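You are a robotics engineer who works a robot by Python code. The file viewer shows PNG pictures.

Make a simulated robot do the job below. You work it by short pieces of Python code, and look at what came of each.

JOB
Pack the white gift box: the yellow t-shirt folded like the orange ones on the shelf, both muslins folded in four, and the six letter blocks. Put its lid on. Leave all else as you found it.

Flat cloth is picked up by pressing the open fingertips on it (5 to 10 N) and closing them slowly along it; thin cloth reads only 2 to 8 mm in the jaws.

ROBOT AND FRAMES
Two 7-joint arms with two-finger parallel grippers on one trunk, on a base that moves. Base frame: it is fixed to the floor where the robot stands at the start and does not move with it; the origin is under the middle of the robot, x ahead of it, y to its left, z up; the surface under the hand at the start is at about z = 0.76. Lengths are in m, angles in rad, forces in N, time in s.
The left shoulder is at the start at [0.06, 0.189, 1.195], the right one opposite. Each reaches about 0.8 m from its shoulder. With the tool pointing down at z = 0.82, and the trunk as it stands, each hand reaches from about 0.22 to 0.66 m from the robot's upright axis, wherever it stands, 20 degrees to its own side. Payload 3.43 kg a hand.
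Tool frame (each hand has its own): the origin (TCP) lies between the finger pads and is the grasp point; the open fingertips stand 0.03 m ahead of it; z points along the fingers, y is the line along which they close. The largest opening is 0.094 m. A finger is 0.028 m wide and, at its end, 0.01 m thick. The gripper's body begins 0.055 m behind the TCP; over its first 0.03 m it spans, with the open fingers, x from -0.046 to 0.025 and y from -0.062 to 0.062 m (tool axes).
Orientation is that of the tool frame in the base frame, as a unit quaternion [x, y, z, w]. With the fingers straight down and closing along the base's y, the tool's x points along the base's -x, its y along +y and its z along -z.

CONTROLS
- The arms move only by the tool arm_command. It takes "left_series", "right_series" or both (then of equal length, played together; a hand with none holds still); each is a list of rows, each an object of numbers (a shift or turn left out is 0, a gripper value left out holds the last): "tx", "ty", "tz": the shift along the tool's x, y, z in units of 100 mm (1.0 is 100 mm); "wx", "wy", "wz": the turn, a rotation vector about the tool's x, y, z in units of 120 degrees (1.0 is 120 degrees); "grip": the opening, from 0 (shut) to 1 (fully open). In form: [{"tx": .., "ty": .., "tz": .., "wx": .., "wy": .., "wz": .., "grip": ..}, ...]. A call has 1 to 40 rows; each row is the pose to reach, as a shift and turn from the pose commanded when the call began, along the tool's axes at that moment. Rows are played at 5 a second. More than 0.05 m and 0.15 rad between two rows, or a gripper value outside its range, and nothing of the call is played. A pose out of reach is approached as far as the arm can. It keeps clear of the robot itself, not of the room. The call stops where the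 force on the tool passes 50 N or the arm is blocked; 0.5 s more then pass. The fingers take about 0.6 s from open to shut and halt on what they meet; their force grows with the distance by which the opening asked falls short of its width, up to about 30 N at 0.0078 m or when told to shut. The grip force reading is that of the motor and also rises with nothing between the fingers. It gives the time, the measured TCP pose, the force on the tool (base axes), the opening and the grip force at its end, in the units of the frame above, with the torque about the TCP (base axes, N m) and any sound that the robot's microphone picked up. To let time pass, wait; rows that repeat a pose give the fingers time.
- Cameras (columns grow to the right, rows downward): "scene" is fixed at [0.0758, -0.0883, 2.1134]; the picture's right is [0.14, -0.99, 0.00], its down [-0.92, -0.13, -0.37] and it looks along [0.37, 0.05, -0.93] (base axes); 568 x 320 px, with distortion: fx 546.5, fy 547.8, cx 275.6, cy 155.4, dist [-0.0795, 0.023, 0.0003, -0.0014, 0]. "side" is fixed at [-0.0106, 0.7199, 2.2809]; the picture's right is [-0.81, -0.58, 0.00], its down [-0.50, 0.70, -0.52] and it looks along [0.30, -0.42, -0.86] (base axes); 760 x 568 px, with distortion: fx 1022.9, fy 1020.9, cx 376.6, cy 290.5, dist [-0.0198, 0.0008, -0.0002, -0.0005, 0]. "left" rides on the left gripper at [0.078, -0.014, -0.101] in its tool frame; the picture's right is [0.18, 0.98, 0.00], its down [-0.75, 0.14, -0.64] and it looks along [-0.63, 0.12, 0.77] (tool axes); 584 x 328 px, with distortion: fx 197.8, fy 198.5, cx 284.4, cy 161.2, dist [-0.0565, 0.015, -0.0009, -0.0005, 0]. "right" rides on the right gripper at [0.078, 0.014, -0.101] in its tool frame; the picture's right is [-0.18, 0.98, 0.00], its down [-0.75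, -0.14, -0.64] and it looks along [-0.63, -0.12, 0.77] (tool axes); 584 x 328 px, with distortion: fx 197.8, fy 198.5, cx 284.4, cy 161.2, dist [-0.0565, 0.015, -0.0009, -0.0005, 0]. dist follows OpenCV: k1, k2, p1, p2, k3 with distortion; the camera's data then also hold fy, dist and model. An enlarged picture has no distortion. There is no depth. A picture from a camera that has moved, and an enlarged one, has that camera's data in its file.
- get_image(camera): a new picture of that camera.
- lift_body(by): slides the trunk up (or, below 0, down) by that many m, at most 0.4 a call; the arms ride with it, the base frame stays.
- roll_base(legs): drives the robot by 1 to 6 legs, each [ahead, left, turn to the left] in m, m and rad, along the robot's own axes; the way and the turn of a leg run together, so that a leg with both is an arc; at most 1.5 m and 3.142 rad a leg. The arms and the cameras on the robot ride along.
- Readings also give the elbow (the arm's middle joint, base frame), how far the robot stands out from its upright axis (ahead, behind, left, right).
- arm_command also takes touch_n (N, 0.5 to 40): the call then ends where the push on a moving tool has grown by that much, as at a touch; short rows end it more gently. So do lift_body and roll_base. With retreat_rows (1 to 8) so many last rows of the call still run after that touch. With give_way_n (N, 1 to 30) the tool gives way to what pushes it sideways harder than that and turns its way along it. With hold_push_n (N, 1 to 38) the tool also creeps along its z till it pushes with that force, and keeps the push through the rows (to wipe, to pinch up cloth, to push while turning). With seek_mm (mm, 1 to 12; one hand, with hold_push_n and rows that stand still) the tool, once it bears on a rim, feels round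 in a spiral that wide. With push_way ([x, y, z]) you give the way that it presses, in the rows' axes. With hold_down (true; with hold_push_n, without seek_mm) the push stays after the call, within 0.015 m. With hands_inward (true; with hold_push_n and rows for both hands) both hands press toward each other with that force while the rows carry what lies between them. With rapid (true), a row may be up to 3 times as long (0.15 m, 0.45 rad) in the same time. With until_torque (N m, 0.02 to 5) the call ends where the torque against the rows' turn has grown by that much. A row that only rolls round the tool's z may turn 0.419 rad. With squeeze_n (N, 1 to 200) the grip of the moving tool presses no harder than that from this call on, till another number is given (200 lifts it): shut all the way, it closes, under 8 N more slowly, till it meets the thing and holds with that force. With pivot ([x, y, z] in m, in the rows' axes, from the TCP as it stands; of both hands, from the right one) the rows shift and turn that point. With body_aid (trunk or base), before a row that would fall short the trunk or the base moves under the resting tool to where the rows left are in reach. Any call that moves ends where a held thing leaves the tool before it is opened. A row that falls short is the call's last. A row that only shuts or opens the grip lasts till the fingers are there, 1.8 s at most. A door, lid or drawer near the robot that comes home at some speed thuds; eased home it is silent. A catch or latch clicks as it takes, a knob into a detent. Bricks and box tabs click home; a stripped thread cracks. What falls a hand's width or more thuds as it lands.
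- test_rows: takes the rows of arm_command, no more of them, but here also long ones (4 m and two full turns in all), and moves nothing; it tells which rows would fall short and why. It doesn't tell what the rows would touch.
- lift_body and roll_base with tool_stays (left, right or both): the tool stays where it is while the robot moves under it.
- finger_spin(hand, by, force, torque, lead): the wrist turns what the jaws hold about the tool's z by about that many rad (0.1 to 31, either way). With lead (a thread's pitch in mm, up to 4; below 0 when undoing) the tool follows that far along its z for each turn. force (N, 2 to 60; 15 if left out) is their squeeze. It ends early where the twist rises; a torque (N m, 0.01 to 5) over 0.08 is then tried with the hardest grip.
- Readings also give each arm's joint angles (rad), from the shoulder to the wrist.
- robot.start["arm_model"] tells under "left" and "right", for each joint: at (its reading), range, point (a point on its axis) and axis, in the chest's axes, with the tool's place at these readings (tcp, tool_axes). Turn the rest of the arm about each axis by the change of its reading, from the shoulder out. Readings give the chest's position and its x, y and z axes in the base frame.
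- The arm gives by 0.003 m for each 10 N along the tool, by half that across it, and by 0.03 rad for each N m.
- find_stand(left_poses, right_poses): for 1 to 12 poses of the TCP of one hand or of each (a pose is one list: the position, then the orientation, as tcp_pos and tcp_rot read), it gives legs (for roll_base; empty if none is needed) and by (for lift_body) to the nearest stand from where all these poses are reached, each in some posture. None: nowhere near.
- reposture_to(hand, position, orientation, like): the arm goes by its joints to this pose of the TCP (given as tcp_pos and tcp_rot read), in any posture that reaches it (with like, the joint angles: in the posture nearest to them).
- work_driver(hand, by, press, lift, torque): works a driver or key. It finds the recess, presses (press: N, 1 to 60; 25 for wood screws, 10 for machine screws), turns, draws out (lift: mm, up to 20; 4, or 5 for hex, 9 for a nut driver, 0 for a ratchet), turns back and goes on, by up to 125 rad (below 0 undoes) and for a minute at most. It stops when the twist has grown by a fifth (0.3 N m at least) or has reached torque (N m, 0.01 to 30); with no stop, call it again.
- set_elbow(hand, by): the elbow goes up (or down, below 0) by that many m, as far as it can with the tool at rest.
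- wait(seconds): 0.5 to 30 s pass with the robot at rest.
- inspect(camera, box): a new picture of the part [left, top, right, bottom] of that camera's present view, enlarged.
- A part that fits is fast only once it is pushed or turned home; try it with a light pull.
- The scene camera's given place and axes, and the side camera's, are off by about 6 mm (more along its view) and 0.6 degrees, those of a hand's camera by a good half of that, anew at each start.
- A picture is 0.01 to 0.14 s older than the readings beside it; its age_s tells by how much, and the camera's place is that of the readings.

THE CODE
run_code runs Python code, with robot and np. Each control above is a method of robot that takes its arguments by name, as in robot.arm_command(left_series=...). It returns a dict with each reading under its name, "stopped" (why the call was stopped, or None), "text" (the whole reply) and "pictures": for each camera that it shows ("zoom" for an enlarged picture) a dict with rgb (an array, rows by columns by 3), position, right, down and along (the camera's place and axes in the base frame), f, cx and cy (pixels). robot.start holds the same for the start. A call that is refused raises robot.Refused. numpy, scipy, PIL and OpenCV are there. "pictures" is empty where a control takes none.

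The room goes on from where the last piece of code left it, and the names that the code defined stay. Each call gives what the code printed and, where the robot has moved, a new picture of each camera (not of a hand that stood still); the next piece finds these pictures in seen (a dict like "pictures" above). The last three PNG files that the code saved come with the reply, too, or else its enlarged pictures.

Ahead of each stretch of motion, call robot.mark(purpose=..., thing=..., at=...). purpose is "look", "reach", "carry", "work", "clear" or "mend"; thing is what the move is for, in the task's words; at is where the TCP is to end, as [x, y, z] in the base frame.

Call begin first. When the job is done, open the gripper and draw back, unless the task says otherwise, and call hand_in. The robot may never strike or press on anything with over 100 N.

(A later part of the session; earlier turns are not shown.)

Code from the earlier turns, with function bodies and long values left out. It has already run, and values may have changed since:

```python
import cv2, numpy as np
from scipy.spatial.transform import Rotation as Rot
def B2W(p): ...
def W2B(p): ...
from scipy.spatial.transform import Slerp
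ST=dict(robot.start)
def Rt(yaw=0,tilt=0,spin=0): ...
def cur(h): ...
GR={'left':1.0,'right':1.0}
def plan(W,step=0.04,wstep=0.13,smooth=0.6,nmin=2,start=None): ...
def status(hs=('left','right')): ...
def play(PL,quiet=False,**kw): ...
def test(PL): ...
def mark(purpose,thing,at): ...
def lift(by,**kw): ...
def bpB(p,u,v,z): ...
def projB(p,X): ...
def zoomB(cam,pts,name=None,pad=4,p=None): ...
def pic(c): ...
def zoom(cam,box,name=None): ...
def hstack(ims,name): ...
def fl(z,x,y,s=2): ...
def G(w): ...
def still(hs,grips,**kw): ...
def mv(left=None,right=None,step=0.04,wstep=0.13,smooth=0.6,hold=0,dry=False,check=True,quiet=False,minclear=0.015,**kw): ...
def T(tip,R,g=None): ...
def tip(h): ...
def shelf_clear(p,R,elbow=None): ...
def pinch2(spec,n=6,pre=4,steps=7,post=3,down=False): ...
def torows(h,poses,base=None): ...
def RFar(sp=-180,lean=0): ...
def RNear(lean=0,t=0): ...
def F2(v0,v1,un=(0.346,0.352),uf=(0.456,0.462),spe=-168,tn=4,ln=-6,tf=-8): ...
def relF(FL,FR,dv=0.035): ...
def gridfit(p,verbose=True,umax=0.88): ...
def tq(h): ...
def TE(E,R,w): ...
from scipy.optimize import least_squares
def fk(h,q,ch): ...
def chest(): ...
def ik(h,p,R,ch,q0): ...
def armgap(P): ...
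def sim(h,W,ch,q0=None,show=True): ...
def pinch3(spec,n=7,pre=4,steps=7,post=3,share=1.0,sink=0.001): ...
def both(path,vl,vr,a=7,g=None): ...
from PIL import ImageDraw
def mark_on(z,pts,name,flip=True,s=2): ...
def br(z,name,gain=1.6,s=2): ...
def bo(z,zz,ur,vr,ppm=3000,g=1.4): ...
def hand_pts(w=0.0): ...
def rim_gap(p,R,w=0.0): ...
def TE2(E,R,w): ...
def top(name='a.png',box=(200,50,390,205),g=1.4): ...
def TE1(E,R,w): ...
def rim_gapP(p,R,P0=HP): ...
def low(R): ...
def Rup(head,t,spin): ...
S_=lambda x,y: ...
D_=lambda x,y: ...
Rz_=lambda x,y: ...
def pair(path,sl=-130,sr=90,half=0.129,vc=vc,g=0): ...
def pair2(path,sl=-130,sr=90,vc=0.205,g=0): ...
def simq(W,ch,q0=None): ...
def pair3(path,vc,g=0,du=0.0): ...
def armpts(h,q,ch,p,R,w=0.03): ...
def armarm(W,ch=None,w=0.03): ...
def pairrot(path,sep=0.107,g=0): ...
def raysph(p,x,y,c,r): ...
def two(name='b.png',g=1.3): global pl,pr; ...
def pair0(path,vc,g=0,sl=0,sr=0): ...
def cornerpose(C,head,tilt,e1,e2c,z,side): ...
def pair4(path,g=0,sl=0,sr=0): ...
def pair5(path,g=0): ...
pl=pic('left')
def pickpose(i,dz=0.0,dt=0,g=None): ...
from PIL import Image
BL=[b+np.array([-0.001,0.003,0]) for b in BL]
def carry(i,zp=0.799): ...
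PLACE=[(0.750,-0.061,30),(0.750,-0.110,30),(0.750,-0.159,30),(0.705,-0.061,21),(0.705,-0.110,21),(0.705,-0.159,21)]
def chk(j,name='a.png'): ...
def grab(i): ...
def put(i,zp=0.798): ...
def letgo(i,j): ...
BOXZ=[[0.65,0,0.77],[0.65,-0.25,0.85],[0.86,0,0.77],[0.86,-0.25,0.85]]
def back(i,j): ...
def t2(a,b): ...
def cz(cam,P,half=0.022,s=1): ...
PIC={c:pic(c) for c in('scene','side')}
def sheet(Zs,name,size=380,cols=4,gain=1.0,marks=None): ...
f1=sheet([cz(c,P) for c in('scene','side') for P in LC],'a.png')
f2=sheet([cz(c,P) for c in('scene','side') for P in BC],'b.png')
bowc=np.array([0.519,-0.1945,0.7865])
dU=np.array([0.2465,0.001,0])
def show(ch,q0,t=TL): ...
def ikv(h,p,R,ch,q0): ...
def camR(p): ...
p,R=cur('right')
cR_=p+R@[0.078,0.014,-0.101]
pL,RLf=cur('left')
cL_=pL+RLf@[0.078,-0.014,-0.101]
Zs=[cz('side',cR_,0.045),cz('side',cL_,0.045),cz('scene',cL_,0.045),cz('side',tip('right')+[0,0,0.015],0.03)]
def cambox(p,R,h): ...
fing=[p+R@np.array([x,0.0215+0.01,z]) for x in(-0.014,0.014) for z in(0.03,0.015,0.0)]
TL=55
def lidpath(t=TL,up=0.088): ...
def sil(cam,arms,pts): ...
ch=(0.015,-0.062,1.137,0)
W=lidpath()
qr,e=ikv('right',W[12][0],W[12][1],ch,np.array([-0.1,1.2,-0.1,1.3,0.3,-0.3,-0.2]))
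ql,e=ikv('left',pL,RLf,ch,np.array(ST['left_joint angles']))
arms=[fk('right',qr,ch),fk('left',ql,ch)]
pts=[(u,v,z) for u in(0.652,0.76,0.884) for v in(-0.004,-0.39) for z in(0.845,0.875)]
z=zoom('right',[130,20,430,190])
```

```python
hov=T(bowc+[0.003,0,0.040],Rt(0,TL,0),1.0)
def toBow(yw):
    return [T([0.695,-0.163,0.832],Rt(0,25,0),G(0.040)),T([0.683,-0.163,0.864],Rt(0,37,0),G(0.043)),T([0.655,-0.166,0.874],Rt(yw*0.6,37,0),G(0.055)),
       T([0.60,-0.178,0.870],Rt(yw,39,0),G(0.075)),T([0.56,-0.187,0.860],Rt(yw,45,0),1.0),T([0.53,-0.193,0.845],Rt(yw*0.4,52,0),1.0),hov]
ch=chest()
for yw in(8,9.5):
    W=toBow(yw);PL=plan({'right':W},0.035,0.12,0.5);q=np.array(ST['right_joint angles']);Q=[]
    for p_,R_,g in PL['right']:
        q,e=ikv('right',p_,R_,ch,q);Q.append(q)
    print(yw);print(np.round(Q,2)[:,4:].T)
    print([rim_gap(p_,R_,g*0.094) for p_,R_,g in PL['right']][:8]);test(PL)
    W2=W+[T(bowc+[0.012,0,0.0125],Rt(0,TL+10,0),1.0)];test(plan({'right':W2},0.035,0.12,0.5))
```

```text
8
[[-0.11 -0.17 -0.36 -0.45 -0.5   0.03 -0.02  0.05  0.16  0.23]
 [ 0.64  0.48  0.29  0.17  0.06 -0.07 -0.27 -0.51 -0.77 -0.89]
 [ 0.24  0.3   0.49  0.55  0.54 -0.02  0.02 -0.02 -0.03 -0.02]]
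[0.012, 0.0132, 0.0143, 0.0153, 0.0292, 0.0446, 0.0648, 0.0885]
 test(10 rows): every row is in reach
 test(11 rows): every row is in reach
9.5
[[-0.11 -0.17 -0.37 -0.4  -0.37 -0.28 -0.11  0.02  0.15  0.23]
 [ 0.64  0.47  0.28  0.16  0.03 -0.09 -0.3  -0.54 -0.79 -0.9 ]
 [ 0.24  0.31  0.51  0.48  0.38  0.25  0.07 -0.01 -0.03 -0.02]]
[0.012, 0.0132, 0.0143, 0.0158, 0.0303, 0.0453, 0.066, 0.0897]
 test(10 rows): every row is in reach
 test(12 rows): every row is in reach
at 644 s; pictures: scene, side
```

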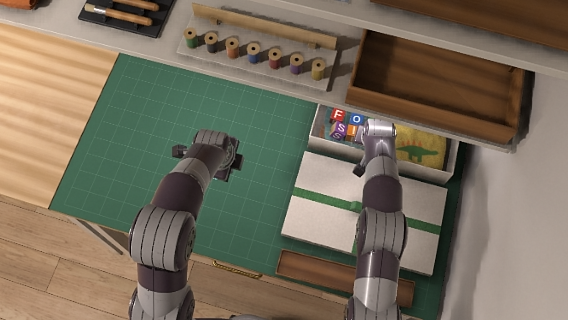

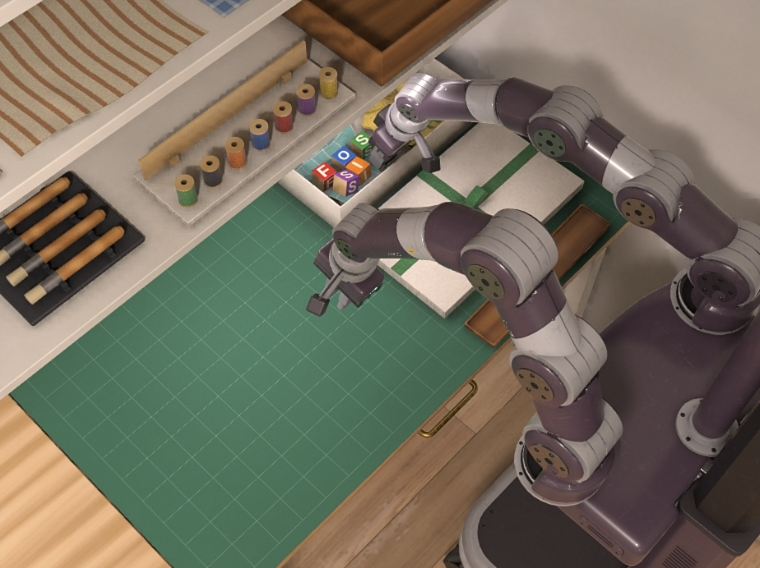

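```python
def fakecam(h,p,R):
    s=1 if h=='right' else -1;pc=dict(pic(h)) if False else dict(pl)
    pc['position']=B2W(p+R@np.array([0.078,0.014*s,-0.101]))
    for k,v in(('right',[-0.18*s,0.98,0]),('down',[-0.75,-0.14*s,-0.64]),('along',[-0.63,-0.12*s,0.77])): pc[k]=B2W(R@np.array(v))
    return pc
LW=T([0.545,0.15,0.83],Rt(-50,46,0))
up=np.array([0,0,0.12])
print(projB(fakecam('left',LW[0]+up,LW[1]),np.array([(0.652,-0.004,0.845),(0.652,-0.004,0.875),(0.884,-0.004,0.845),(0.884,-0.004,0.875),(0.652,-0.39,0.845),(0.652,-0.39,0.875)])).round(0))
PLl=plan({'left':[LW]},0.035,0.12);q=np.array(ST['left_joint angles']);ch=chest()
for p_,R_,g in PLl['left']:
    q,e=ikv('left',p_,R_,ch,q);print(q.round(2),round(e,4))
ch2=(ch[0],ch[1],ch[2]+0.12,0)
arms=[fk('right',qr,ch2),fk('left',q,ch2)];print(arms[1][0].round(3))
hstack([sil('scene',arms,pts).resize((852,480)),sil('side',arms,pts)],'a.png');test(PLl)
```

```text
[[269.  94.]
 [267. 110.]
 [334. 129.]
 [333. 140.]
 [186. 118.]
 [184. 127.]]
[ 0.09  0.35  0.07  1.91  0.11  0.58 -1.7 ] 0.0
[ 0.13  0.38  0.09  1.89  0.28  0.56 -1.81] 0.0
[ 0.18  0.4   0.12  1.88  0.45  0.56 -1.92] 0.0
[ 0.22  0.42  0.15  1.86  0.62  0.56 -2.03] 0.0
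[ 0.26  0.45  0.18  1.84  0.79  0.58 -2.14] 0.0
[ 0.3   0.47  0.22  1.82  0.94  0.61 -2.23] 0.0
[ 0.33  0.5   0.26  1.79  1.08  0.65 -2.32] 0.0
[ 0.36  0.53  0.29  1.77  1.21  0.7  -2.38] 0.0
[ 0.39  0.57  0.33  1.74  1.32  0.75 -2.43] 0.0
[ 0.4   0.59  0.34  1.73  1.38  0.78 -2.46] 0.0
[[0.074 0.127 1.038]
 [0.074 0.127 1.138]
 [0.155 0.162 1.27 ]
 [0.291 0.22  1.337]
 [0.357 0.248 1.276]
 [0.435 0.281 1.113]
 [0.468 0.242 1.065]]
 test(10 rows): every row is in reach
at 644 s; pictures: scene, side, a.png
```

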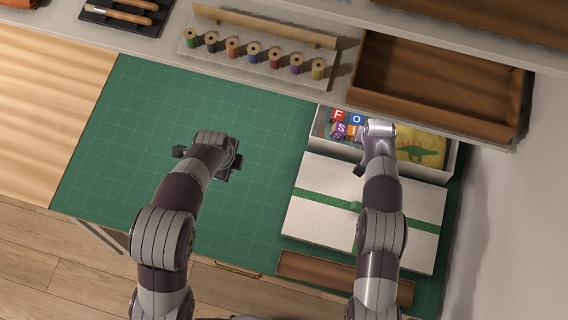

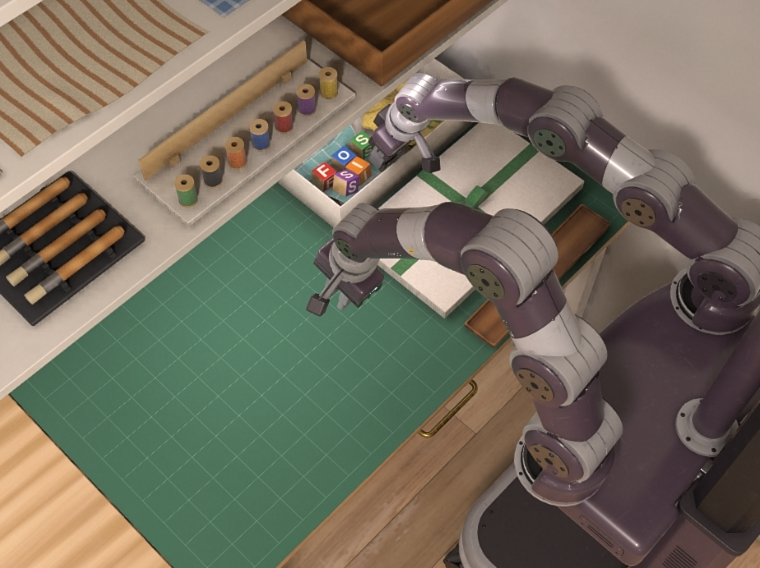

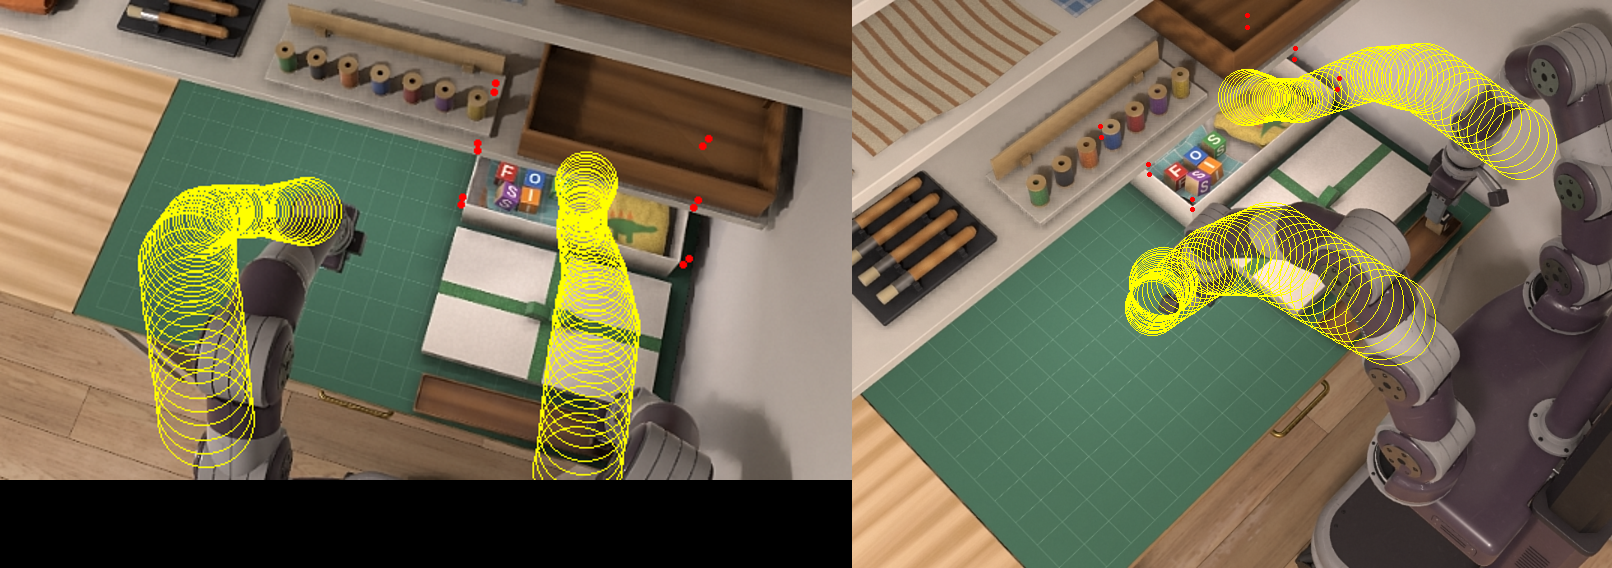

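```python
LW=T([0.545,0.15,0.83],Rt(-54,50,0))
W=toBow(10)
mark('clear','letter block L',W[1][0])
r=still(['right'],[G(0.040)]*2)
PLr=plan({'right':W},0.03,0.10,0.5);n=len(PLr['right'])
p0,R0_=cur('left');sl=Slerp([0,1],Rot.from_matrix([R0_,LW[1]]));w=np.ones(n);w[0]=w[-1]=0.5;s=np.cumsum(w)/w.sum()
PL={'right':PLr['right'],'left':[(p0+(LW[0]-p0)*a,sl(min(a,1)).as_matrix(),GR['left']) for a in s]}
print(n,min(shelf_clear(p_,R_) for p_,R_,g in PL['right']),[rim_gap(p_,R_,g*0.094) for p_,R_,g in PL['right']][:8])
assert test(PL)
mark('reach','the lid (by its bow)',hov[0])
r=play(PL)
zr=zoom('right',[170,40,410,200]);br(zr,'a.png',1.2);zs=zoomB('side',[[0.65,0,0.77],[0.65,-0.39,0.85],[0.83,0,0.77],[0.83,-0.39,0.85]],'c.png')
```

```text
extra: {'left_mean force': [0.41, 0.01, 0.58], 'right_mean force': [-0.58, -0.81, -0.14], 'stops so far': 1}
 right: p [ 0.6935 -0.1633  0.8251] z [ 0.34 -0.   -0.94] y [ 0.01  1.   -0.  ] w 0.0398 gf 0.0 F [-0.5 -0.9  0. ] elb [ 0.372 -0.203  1.123] q [-0.162, 1.157, -0.059, 0.99, -0.087, 0.712, 0.222]
 t 644.7 chest [ 0.016 -0.061  1.017] stopped None
12 0.020507408337336996 [0.0122, 0.0132, 0.0142, 0.0141, 0.0175, 0.0302, 0.0428, 0.0587]
 test(12 rows): every row is in reach
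 extra: {'stops so far': 1}
 right: p [ 0.4968 -0.1951  0.8437] z [ 0.82  0.   -0.57] y [-0.  1. -0.] w 0.0941 gf 0.1 F [-0.3 -0.7  0.2] elb [ 0.272 -0.208  1.228] q [-0.215, 0.335, 0.635, 2.089, 0.222, -0.881, -0.023]
 left: p [0.5321 0.1681 0.8495] z [ 0.45 -0.61 -0.65] y [0.81 0.59 0.  ] w 0.0158 gf 0.1 F [0.4 0.3 0.6] elb [0.297 0.229 1.208] q [0.433, 0.641, 0.318, 1.705, 1.358, 0.869, -2.513]
 t 648.3 chest [ 0.016 -0.061  1.017] stopped None
at 648 s; pictures: scene, right, left, side, a.png, c.png
```

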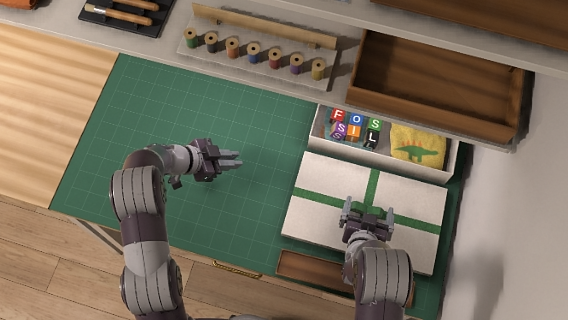

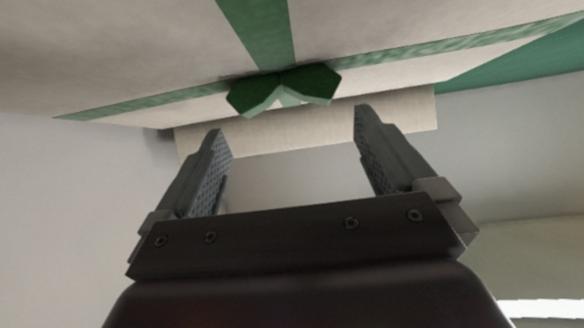

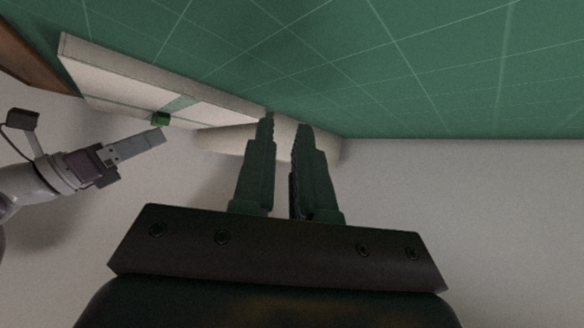

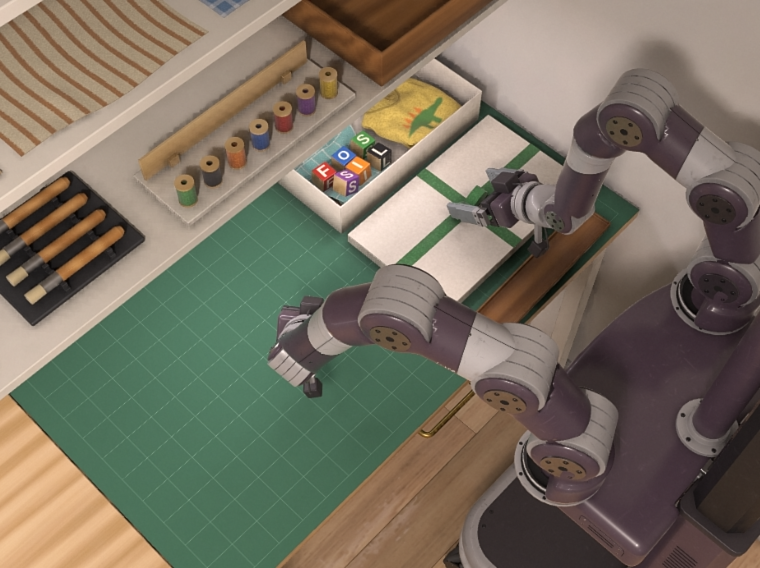

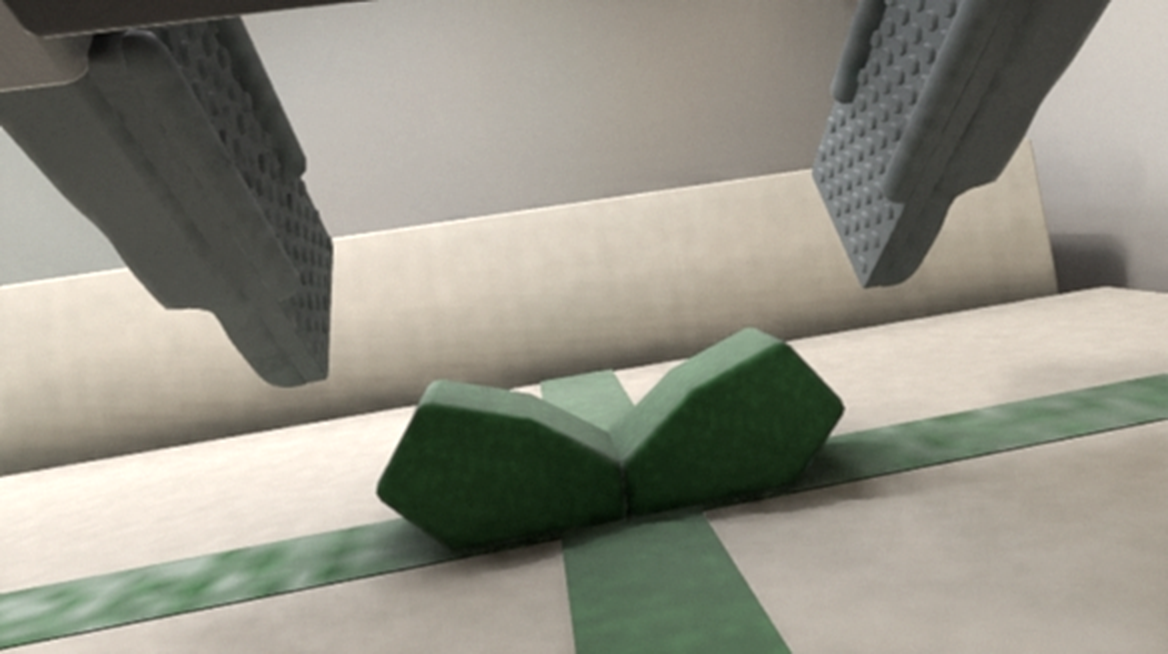

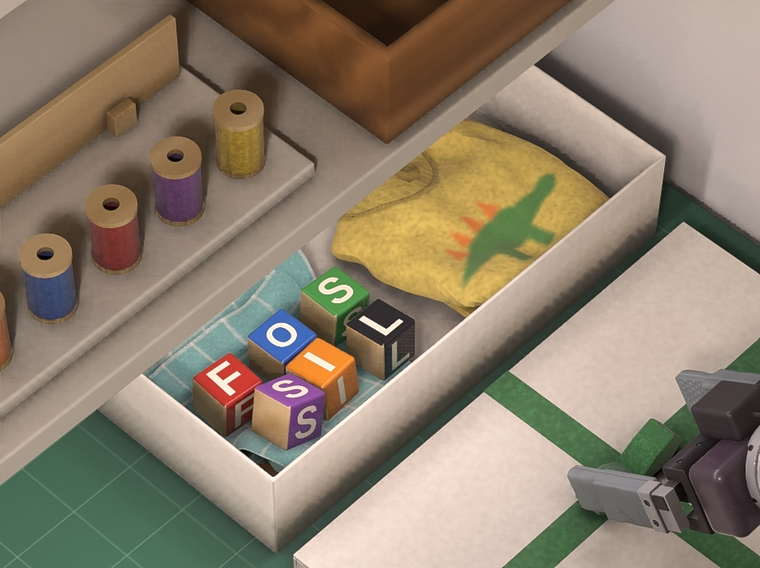

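```python
zb=zoomB('scene',[[0.65,0,0.8],[0.65,-0.39,0.85],[0.80,0,0.8],[0.80,-0.39,0.85]])
Image.fromarray(np.clip(zb['rgb']*1.2,0,255).astype(np.uint8)).resize((zb['rgb'].shape[1]*2,zb['rgb'].shape[0]*2),Image.LANCZOS).save('b.png')
zl=zoom('left',[90,85,220,175]);br(zl,'c.png',2.0)
def onu(o,u):
    z,x,y=o;a=W2B(z['position']);b=bpB(z,x,y,a[2]-0.01);d=b-a;return a+d*(u-a[0])/d[0]
for u in(0.506,0.509,0.512):
    A=onu(fl(zr,376,492),u);B=onu(fl(zr,845,408),u);C=onu(fl(zr,626,518),u)
    print(u,A.round(4),B.round(4),C.round(4),'len',np.linalg.norm(A-B).round(4),'mid',((A+B)/2).round(4))
p,R=cur('right')
for s,(x,y) in((1,(328,378)),(-1,(866,286))):
    X=p+R@[0.013,s*0.047,0.029];print('finger',X.round(4),onu(fl(zr,x,y),X[0]).round(4))
```

```text
0.506 [ 0.506  -0.1531  0.7995] [ 0.506  -0.2343  0.7989] [ 0.506  -0.1932  0.7877] len 0.0811 mid [ 0.506  -0.1937  0.7992]
0.509 [ 0.509  -0.1525  0.7986] [ 0.509  -0.2354  0.798 ] [ 0.509  -0.1934  0.7866] len 0.0829 mid [ 0.509  -0.1939  0.7983]
0.512 [ 0.512  -0.1518  0.7978] [ 0.512  -0.2365  0.7972] [ 0.512  -0.1936  0.7855] len 0.0847 mid [ 0.512  -0.1942  0.7975]
finger [ 0.5129 -0.148   0.8164] [ 0.5129 -0.146   0.818 ]
finger [ 0.5133 -0.242   0.8165] [ 0.5133 -0.245   0.8182]
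at 648 s; pictures: b.png, c.png
```

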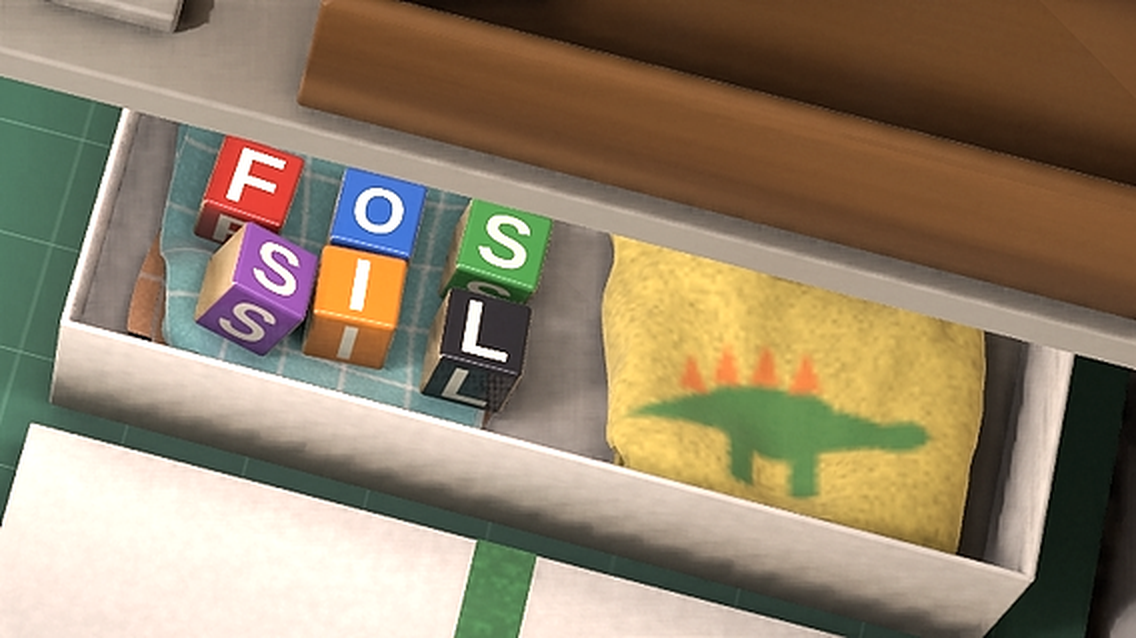

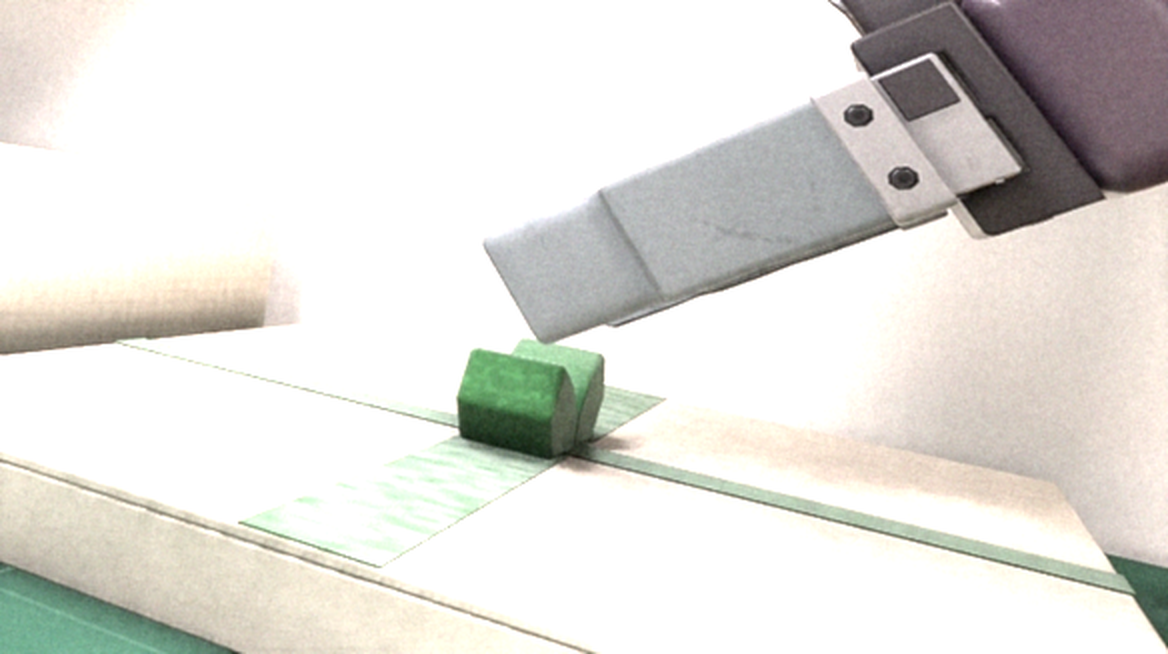

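```python
bowc=np.array([0.5195,-0.1937,0.7866]);RLID=Rt(0.2,TL,0)
gp=T(bowc+[0.012,0,0.0128],RLID,1.0)
mark('reach','the lid (by its bow)',gp[0])
r=mv(right=[gp],step=0.02,touch_n=3)
print(tip('right'))
if not r['stopped']:
    r=still(['right'],[G(0.070)]*3,squeeze_n=11)
zr=zoom('right',[170,40,410,200]);br(zr,'a.png',1.2);zl=zoom('left',[90,85,220,175]);br(zl,'c.png',1.4)
```

```text
shelf gap {'right': 0.153}
 test(3 rows): every row is in reach
 extra: {'stops so far': 1}
 right: p [ 0.5068 -0.1946  0.8162] z [ 0.82  0.   -0.57] y [-0.  1. -0.] w 0.0941 gf 0.0 F [-0.6 -0.6  0.5] elb [ 0.292 -0.205  1.203] q [-0.209, 0.433, 0.661, 2.005, 0.209, -0.922, -0.01]
 t 650.0 chest [ 0.016 -0.061  1.017] stopped None
[ 0.53139479 -0.1944945   0.79900796]
 extra: {'left_mean force': [0.42, 0.15, 0.59], 'right_mean force': [-0.74, -1.01, 1.6], 'stops so far': 1}
 right: p [ 0.5065 -0.1943  0.8164] z [ 0.82  0.   -0.57] y [-0.01  1.   -0.  ] w 0.0835 gf 9.1 F [-0.2 -2.1  3.3] elb [ 0.292 -0.204  1.203] q [-0.211, 0.433, 0.665, 2.004, 0.211, -0.93, -0.012]
 t 651.6 chest [ 0.016 -0.061  1.017] stopped None
at 652 s; pictures: scene, right, side, a.png, c.png
```

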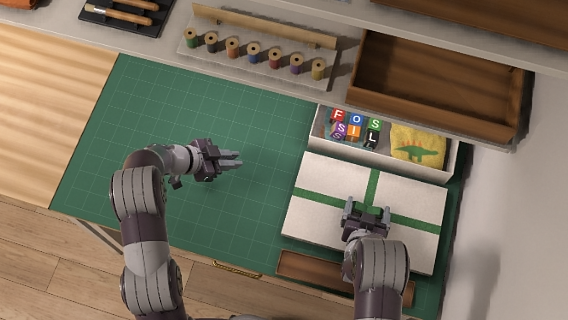

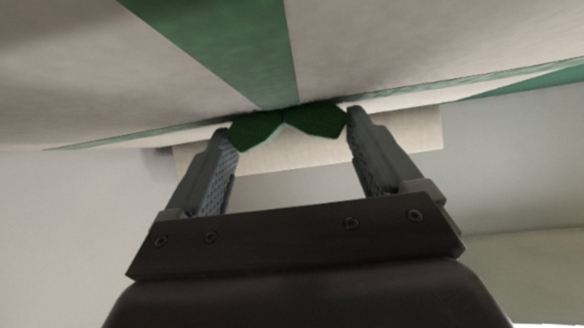

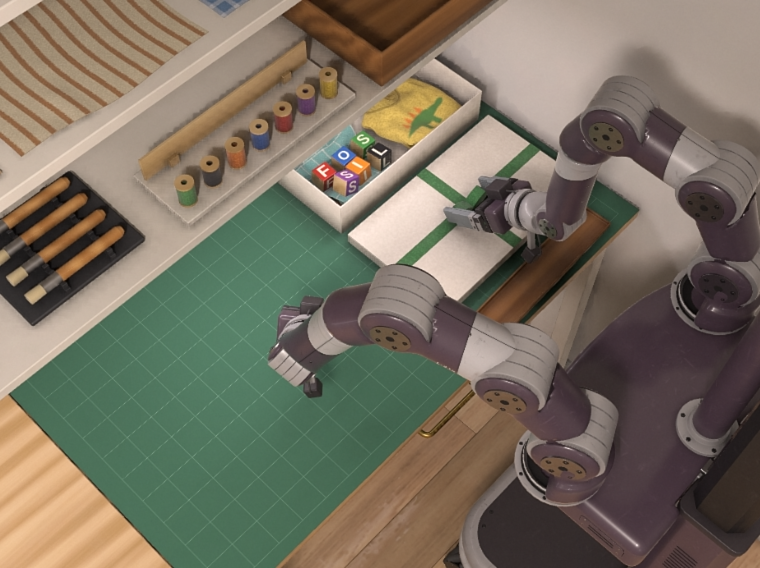

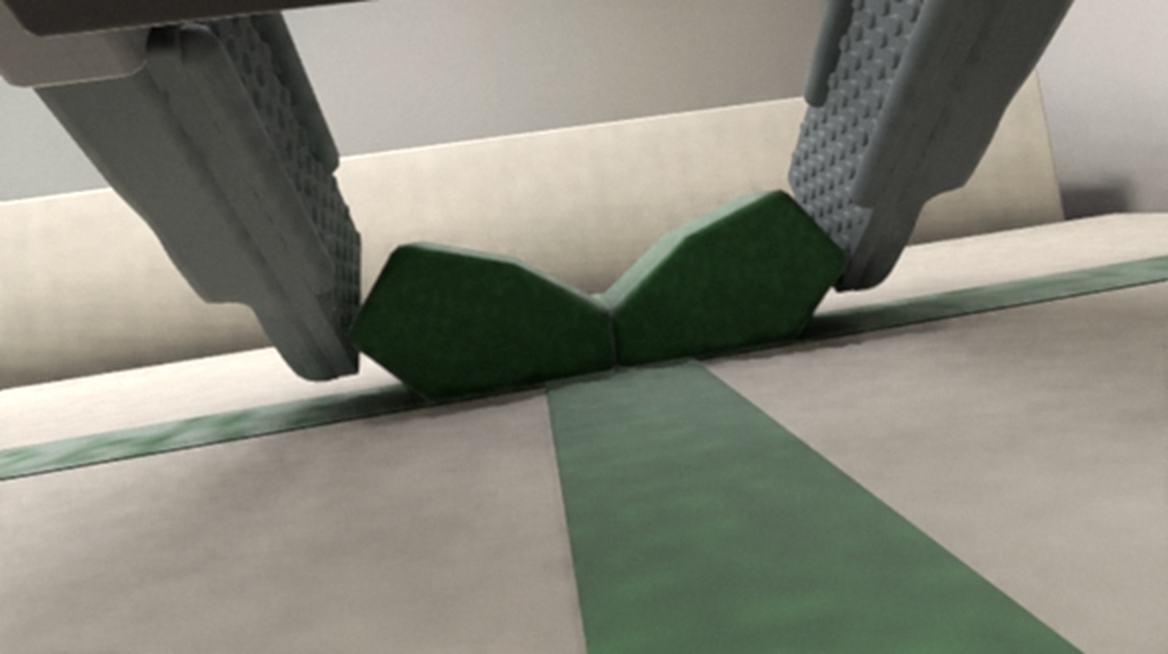

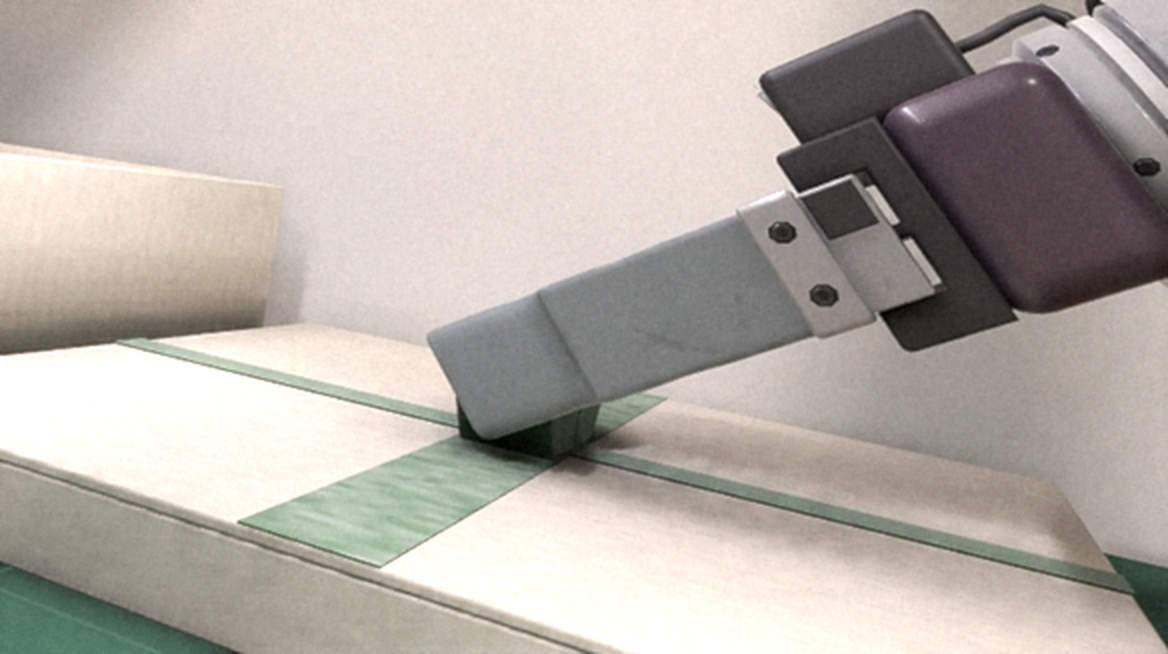

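```python
gp_meas=cur('right')
mark('carry','the lid',gp[0]+dU+[0,0,0.062])
r=lift(0.12);status()
PIC={c:pic(c) for c in('scene','side','left')}
print(W2B(ST['right_ft_torque']) if 'right_ft_torque' in ST else [k for k in ST if 'torq' in k])
```

```text
extra: {'stops so far': 1}
 left: p [0.5323 0.1683 0.9681] z [ 0.45 -0.61 -0.65] y [0.81 0.59 0.  ] w 0.0158 gf 0.2 F [0.3 0.1 0.5] elb [0.297 0.23  1.327] q [0.435, 0.642, 0.314, 1.709, 1.36, 0.869, -2.517]
 right: p [ 0.507  -0.194   0.9353] z [ 0.82  0.   -0.57] y [-0.  1. -0.] w 0.0835 gf 8.8 F [-0.6 -0.6 -0.5] elb [ 0.292 -0.204  1.322] q [-0.213, 0.435, 0.663, 2.005, 0.213, -0.929, -0.012]
 t 653.6 chest [ 0.016 -0.061  1.136] stopped None
['left_torque', 'right_torque']
at 654 s; pictures: scene, right, left, side
```

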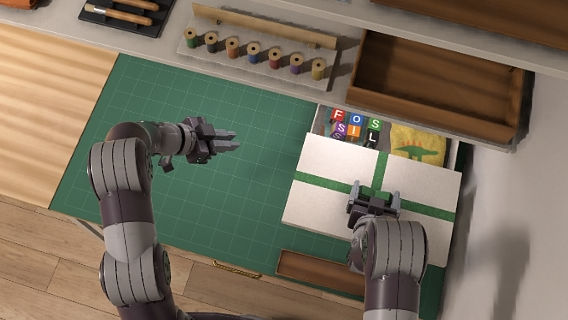

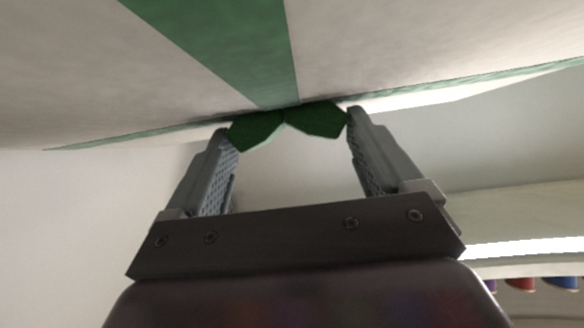

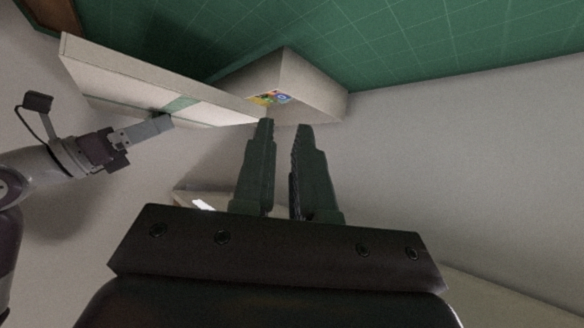

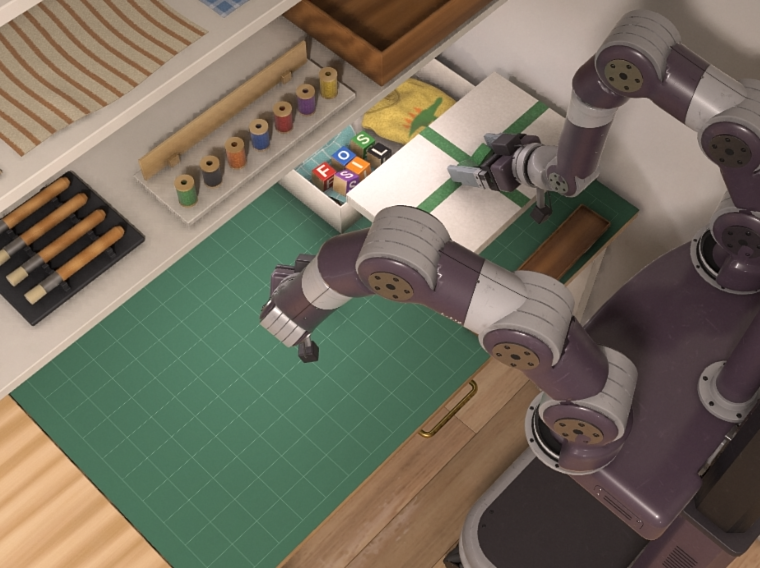

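```python
def cz(cam,P,half=0.022,s=1):
    P=np.array(P,float);p=PIC[cam];x,y=projB(p,P)[0]
    k=half*1.2*p['f']/np.linalg.norm(B2W(P)-np.array(p['position']))
    return zoom(cam,[int(x-k),int(y-k),int(x+k)+1,int(y+k)+1])
BLc=[(0.656,-0.008,0.845),(0.656,-0.008,0.7645),(0.879,-0.008,0.845),(0.879,-0.008,0.7645)]
dz=0.119
Lc=[(0.407,-0.004,0.78+dz),(0.638,-0.004,0.78+dz),(0.638,-0.39,0.78+dz)]
fA=sheet([cz('left',P) for P in BLc]+[cz('left',P) for P in Lc]+[cz('side',(0.76,-0.008,0.83),0.03)],'a.png',gain=1.5)
fB=sheet([cz('scene',P) for P in Lc]+[cz('scene',(0.407,-0.39,0.78+dz))]+[cz('side',P) for P in Lc[1:]]+[cz('side',(0.656,-0.008,0.7645)),cz('side',(0.76,-0.385,0.845),0.03)],'b.png')
```

```text
at 654 s; pictures: a.png, b.png
```

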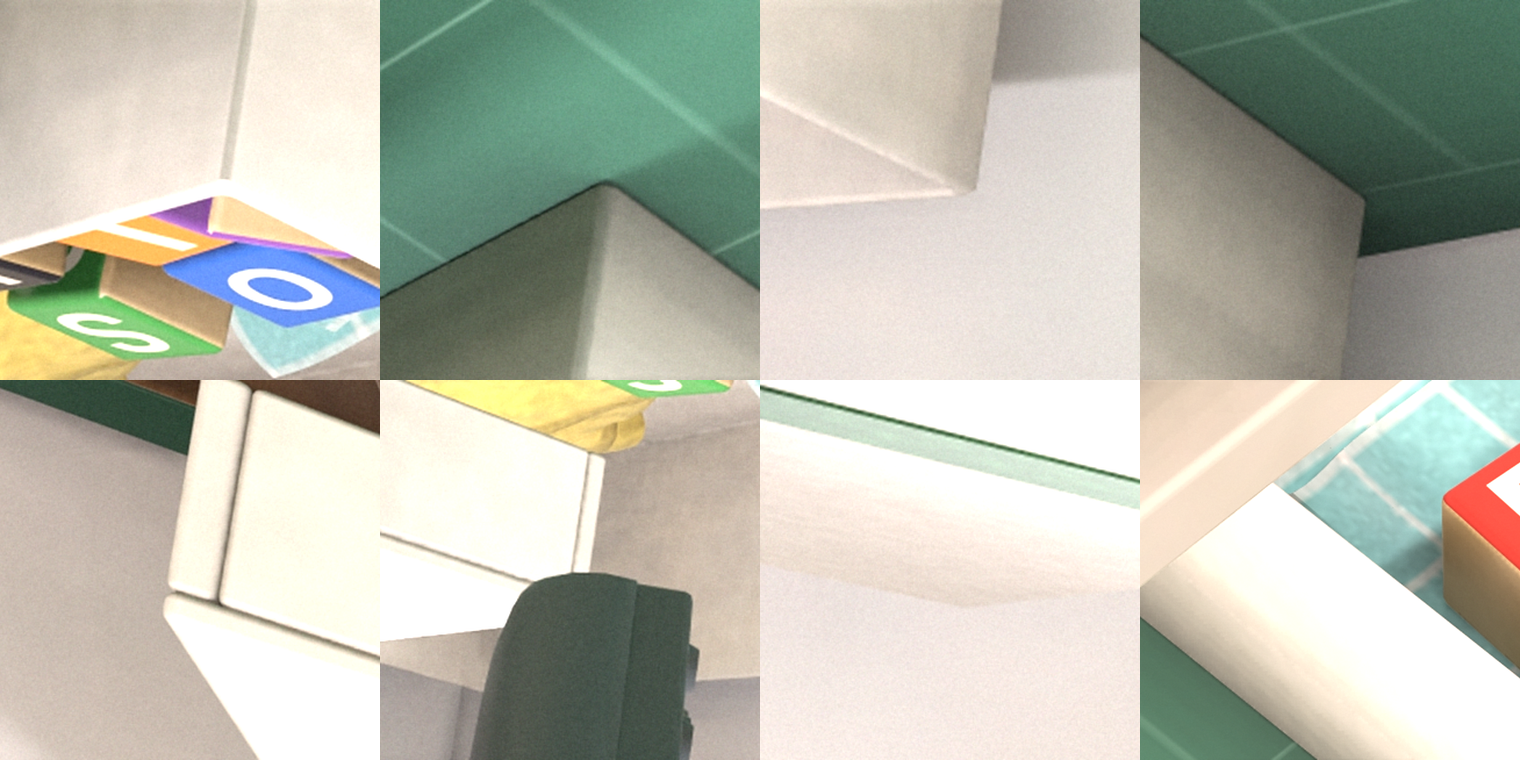

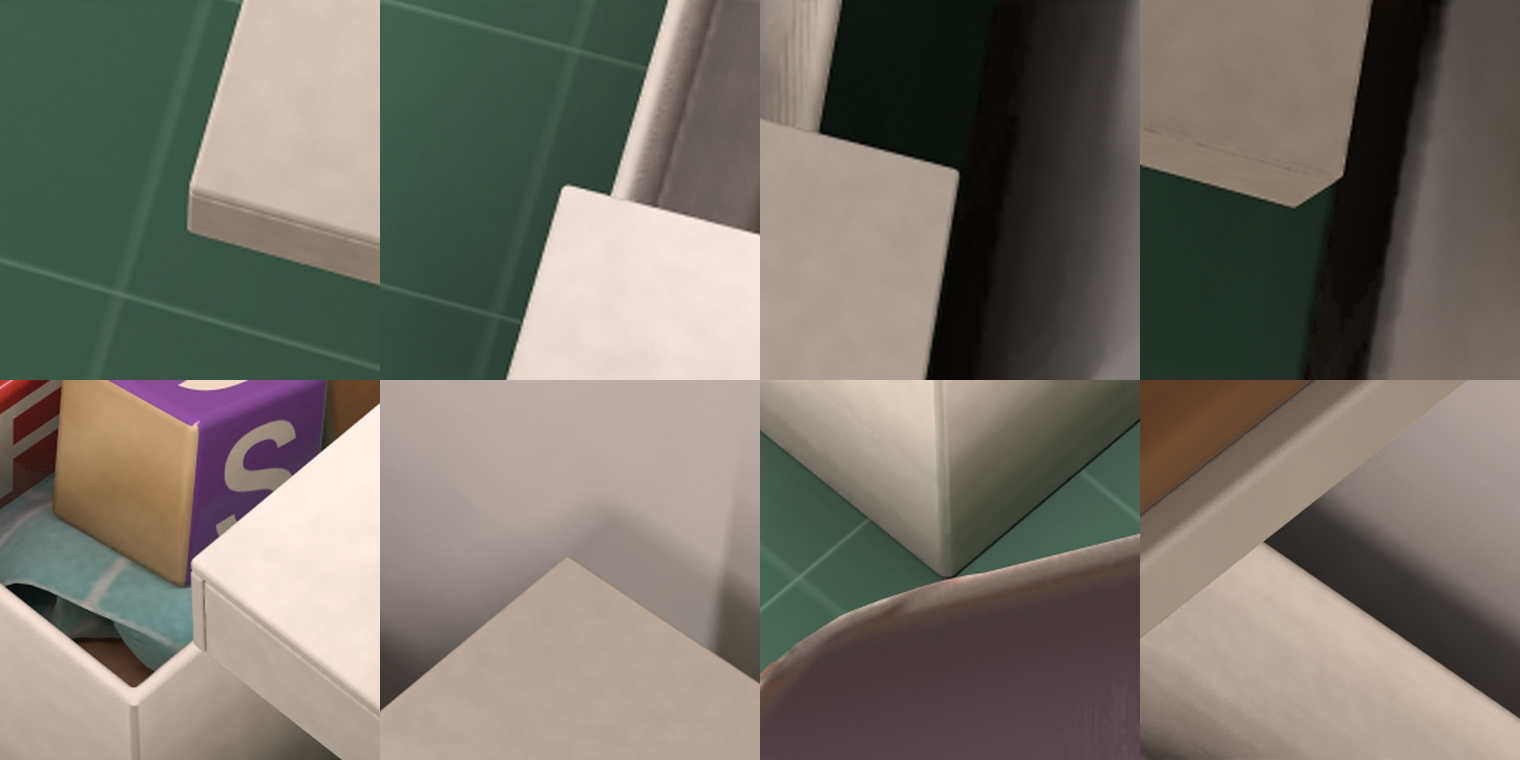

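```python
CN={'NL':(-1,1),'NR':(-1,-1),'FL':(1,1),'FR':(1,-1)}
def corner(pose,dims,n,top):
    a,b=CN[n];return np.array(pose[:3])+Rot.from_rotvec(np.radians(pose[3:6])).as_matrix()@np.array([a*dims[0]/2,b*dims[1]/2,dims[2]*top])
OB=[('box','NL',1,f2(186,180)),('box','NL',0,f2(561,181)),('box','NR',1,f2(965,180)),('box','NR',0,f2(1342,186)),('box','NL',1,f2(171,572)),('box','NL',1,fB(134,701)),('box','NL',0,fB(946,580)),('box','NR',1,f2(939,566)),('box','NR',0,f2(1321,578)),
 ('l0','NL',1,f1(198,203)),('l0','NL',0,f1(196,241)),('l0','FL',1,f1(574,168)),('l0','FR',1,f1(981,168)),('l0','NL',1,f1(202,561)),('l0','NL',0,f1(195,628)),('l0','FR',1,f1(947,539)),
 ('l1','NL',1,fB(190,186)),('l1','NL',0,fB(187,230)),('l1','FL',1,fB(565,183)),('l1','FR',1,fB(960,171)),('l1','NR',1,fB(1343,175)),('l1','NR',0,fB(1295,209)),('l1','FL',1,fB(192,560)),('l1','FL',0,fB(192,641)),('l1','FR',1,fB(568,556))]
OL=[('box','NL',1,fA(225,183)),('box','NL',0,fA(607,181)),('box','FL',1,fA(976,193)),('box','FL',0,fA(1367,199)),('l1','FL',0,fA(606,456)),('l1','FR',1,fA(970,606)),('l1','NL',1,fA(168,607))]
def rayB(o):
    z,x,y=o;a=W2B(z['position']);d=np.array(z['along'])+np.array(z['right'])*(x-z['cx'])/z['f']+np.array(z['down'])*(y-z['cy'])/z.get('fy',z['f']);d=W2B(d);return a,d/np.linalg.norm(d)
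def rres(X,o,c=None):
    a,d=rayB(o)
    if c is not None: a=a+c[:3];d=Rot.from_rotvec(np.radians(c[3:])).as_matrix()@d
    e=X-a;return (e-d*(e@d))*1000
def unpack(x):
    return {'box':([x[0],x[1],x[2],0,0,x[3]],x[4:7]),'l0':([x[10],x[11],x[2],0,0,x[12]],x[7:10]),'l1':(x[13:19],x[7:10])},x[19:25]
def fres(x):
    M,c=unpack(x);r=[rres(corner(*M[k],n,t),o) for k,n,t,o in OB]+[rres(corner(*M[k],n,t),o,c) for k,n,t,o in OL]
    return np.r_[np.concatenate(r),c[:3]*1000/8,c[3:]/1.0,((x[7]-x[4])-(x[8]-x[5]))*1000*0.3]
x0=np.r_[0.768,-0.196,0.762,0.2,0.2235,0.377,0.08,0.2325,0.386,0.022,0.522,-0.1975,0.2,0.522,-0.1975,0.881,0,0,0.2,np.zeros(6)]
s=least_squares(fres,x0,x_scale=np.abs(x0)*0+0.01);M,cL=unpack(s.x)
for k in M: print(k,np.round(M[k][0],4),np.round(M[k][1],4))
print(cL.round(4));print([(k,n,t,round(float(np.linalg.norm(s.fun[3*i:3*i+3])),1)) for i,(k,n,t,o) in enumerate(OB+OL)])
print(cur('right')[0],gp_meas[0])
```

```text
box [ 0.7674 -0.1961  0.7618  0.      0.      0.0039] [0.222  0.3763 0.08  ]
l0 [ 0.5221 -0.1975  0.7618  0.      0.      0.2546] [0.2314 0.3862 0.0225]
l1 [ 0.5223 -0.197   0.8811  0.028   0.0386  0.2471] [0.2314 0.3862 0.0225]
[ 0.001  -0.0029 -0.0002 -0.0545  0.5167 -0.2587]
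[('box', 'NL', 1, 0.2), ('box', 'NL', 0, 0.1), ('box', 'NR', 1, 0.4), ('box', 'NR', 0, 0.4), ('box', 'NL', 1, 0.3), ('box', 'NL', 1, 0.2), ('box', 'NL', 0, 0.1), ('box', 'NR', 1, 0.6), ('box', 'NR', 0, 0.5), ('l0', 'NL', 1, 0.2), ('l0', 'NL', 0, 0.2), ('l0', 'FL', 1, 0.2), ('l0', 'FR', 1, 0.4), ('l0', 'NL', 1, 0.2), ('l0', 'NL', 0, 0.1), ('l0', 'FR', 1, 0.0), ('l1', 'NL', 1, 0.3), ('l1', 'NL', 0, 0.2), ('l1', 'FL', 1, 0.1), ('l1', 'FR', 1, 0.2), ('l1', 'NR', 1, 0.5), ('l1', 'NR', 0, 0.1), ('l1', 'FL', 1, 0.6), ('l1', 'FL', 0, 0.3), ('l1', 'FR', 1, 0.2), ('box', 'NL', 1, 0.2), ('box', 'NL', 0, 0.2), ('box', 'FL', 1, 0.1), ('box', 'FL', 0, 0.1), ('l1', 'FL', 0, 0.2), ('l1', 'FR', 1, 0.0), ('l1', 'NL', 1, 0.2)]
[ 0.50703713 -0.19402228  0.9353    ] [ 0.50647081 -0.19430384  0.8164    ]
at 654 s; pictures: none, as the robot has not moved
```

```python
BOXP,BOXD=np.array(M['box'][0]),np.array(M['box'][1]);LIDD=np.array(M['l1'][1]);L1=np.array(M['l1'][0]);RIMZ=BOXP[2]+BOXD[2]
def lidmove(Lnow,Lgoal):
    "tool pose that takes the lid from its measured pose to the goal pose"
    p,R=cur('right');Ra=Rot.from_rotvec(np.radians(Lnow[3:])).as_matrix();Rb=Rot.from_rotvec(np.radians(Lgoal[3:])).as_matrix();D=Rb@Ra.T
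    return np.array(Lgoal[:3])+D@(p-np.array(Lnow[:3])),D@R,None
goal=lambda h:np.array([BOXP[0],BOXP[1],RIMZ+h,0,0,BOXP[5]])
E=lidmove(L1,goal(0.010));p,R=cur('right')
W=[(p+(E[0]-p)*[0.45,0.45,0.2],R,None),(p+(E[0]-p)*[0.85,0.85,0.8],E[1],None),E]
PL=plan({'right':W},0.028,0.1,0.6);q=np.array(ST['right_joint angles']);ch=chest()
for p_,R_,g in PL['right']:
    q,e=ikv('right',p_,R_,ch,q);print((p_+0.03*R_[:,2]).round(4),q.round(2),round(armgap(fk('right',q,ch)[0]),3),round(shelf_clear(p_,R_),3))
assert test(PL)
PL['right']+=[PL['right'][-1]]
r=play(PL)
PIC={c:pic(c) for c in('scene','side','left')}
```

```text
[ 0.5454 -0.1939  0.9175] [-0.2   0.47  0.64  1.96  0.21 -0.89 -0.02] 0.119 0.149
[ 0.5728 -0.1938  0.916 ] [-0.19  0.52  0.6   1.87  0.2  -0.82 -0.04] 0.119 0.13
[ 0.6003 -0.1937  0.9146] [-0.17  0.58  0.56  1.79  0.2  -0.75 -0.06] 0.119 0.112
[ 0.6277 -0.1936  0.9129] [-0.16  0.65  0.51  1.69  0.2  -0.68 -0.07] 0.119 0.098
[ 0.6549 -0.1935  0.9098] [-0.15  0.72  0.47  1.6   0.21 -0.61 -0.09] 0.12 0.085
[ 0.682  -0.1934  0.9052] [-0.14  0.8   0.42  1.49  0.22 -0.54 -0.12] 0.106 0.073
[ 0.709  -0.1933  0.9003] [-0.13  0.89  0.37  1.38  0.24 -0.47 -0.15] 0.084 0.068
[ 0.7361 -0.1932  0.8956] [-0.13  0.98  0.31  1.26  0.27 -0.39 -0.19] 0.064 0.06
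[ 0.7632 -0.1931  0.8911] [-0.12  1.1   0.23  1.14  0.33 -0.3  -0.26] 0.046 0.049
[ 0.7768 -0.1931  0.8889] [-0.12  1.16  0.18  1.07  0.39 -0.26 -0.31] 0.039 0.042
 test(10 rows): every row is in reach
 extra: {'stops so far': 1}
 right: p [ 0.7522 -0.1936  0.9058] z [ 0.82 -0.   -0.57] y [-0.  1. -0.] w 0.0835 gf 8.8 F [-0.5 -0.7 -0.6] elb [ 0.378 -0.217  1.204] q [-0.113, 1.134, 0.218, 1.066, 0.36, -0.258, -0.29]
 t 656.2 chest [ 0.017 -0.061  1.136] stopped None
at 656 s; pictures: scene, right, side
```

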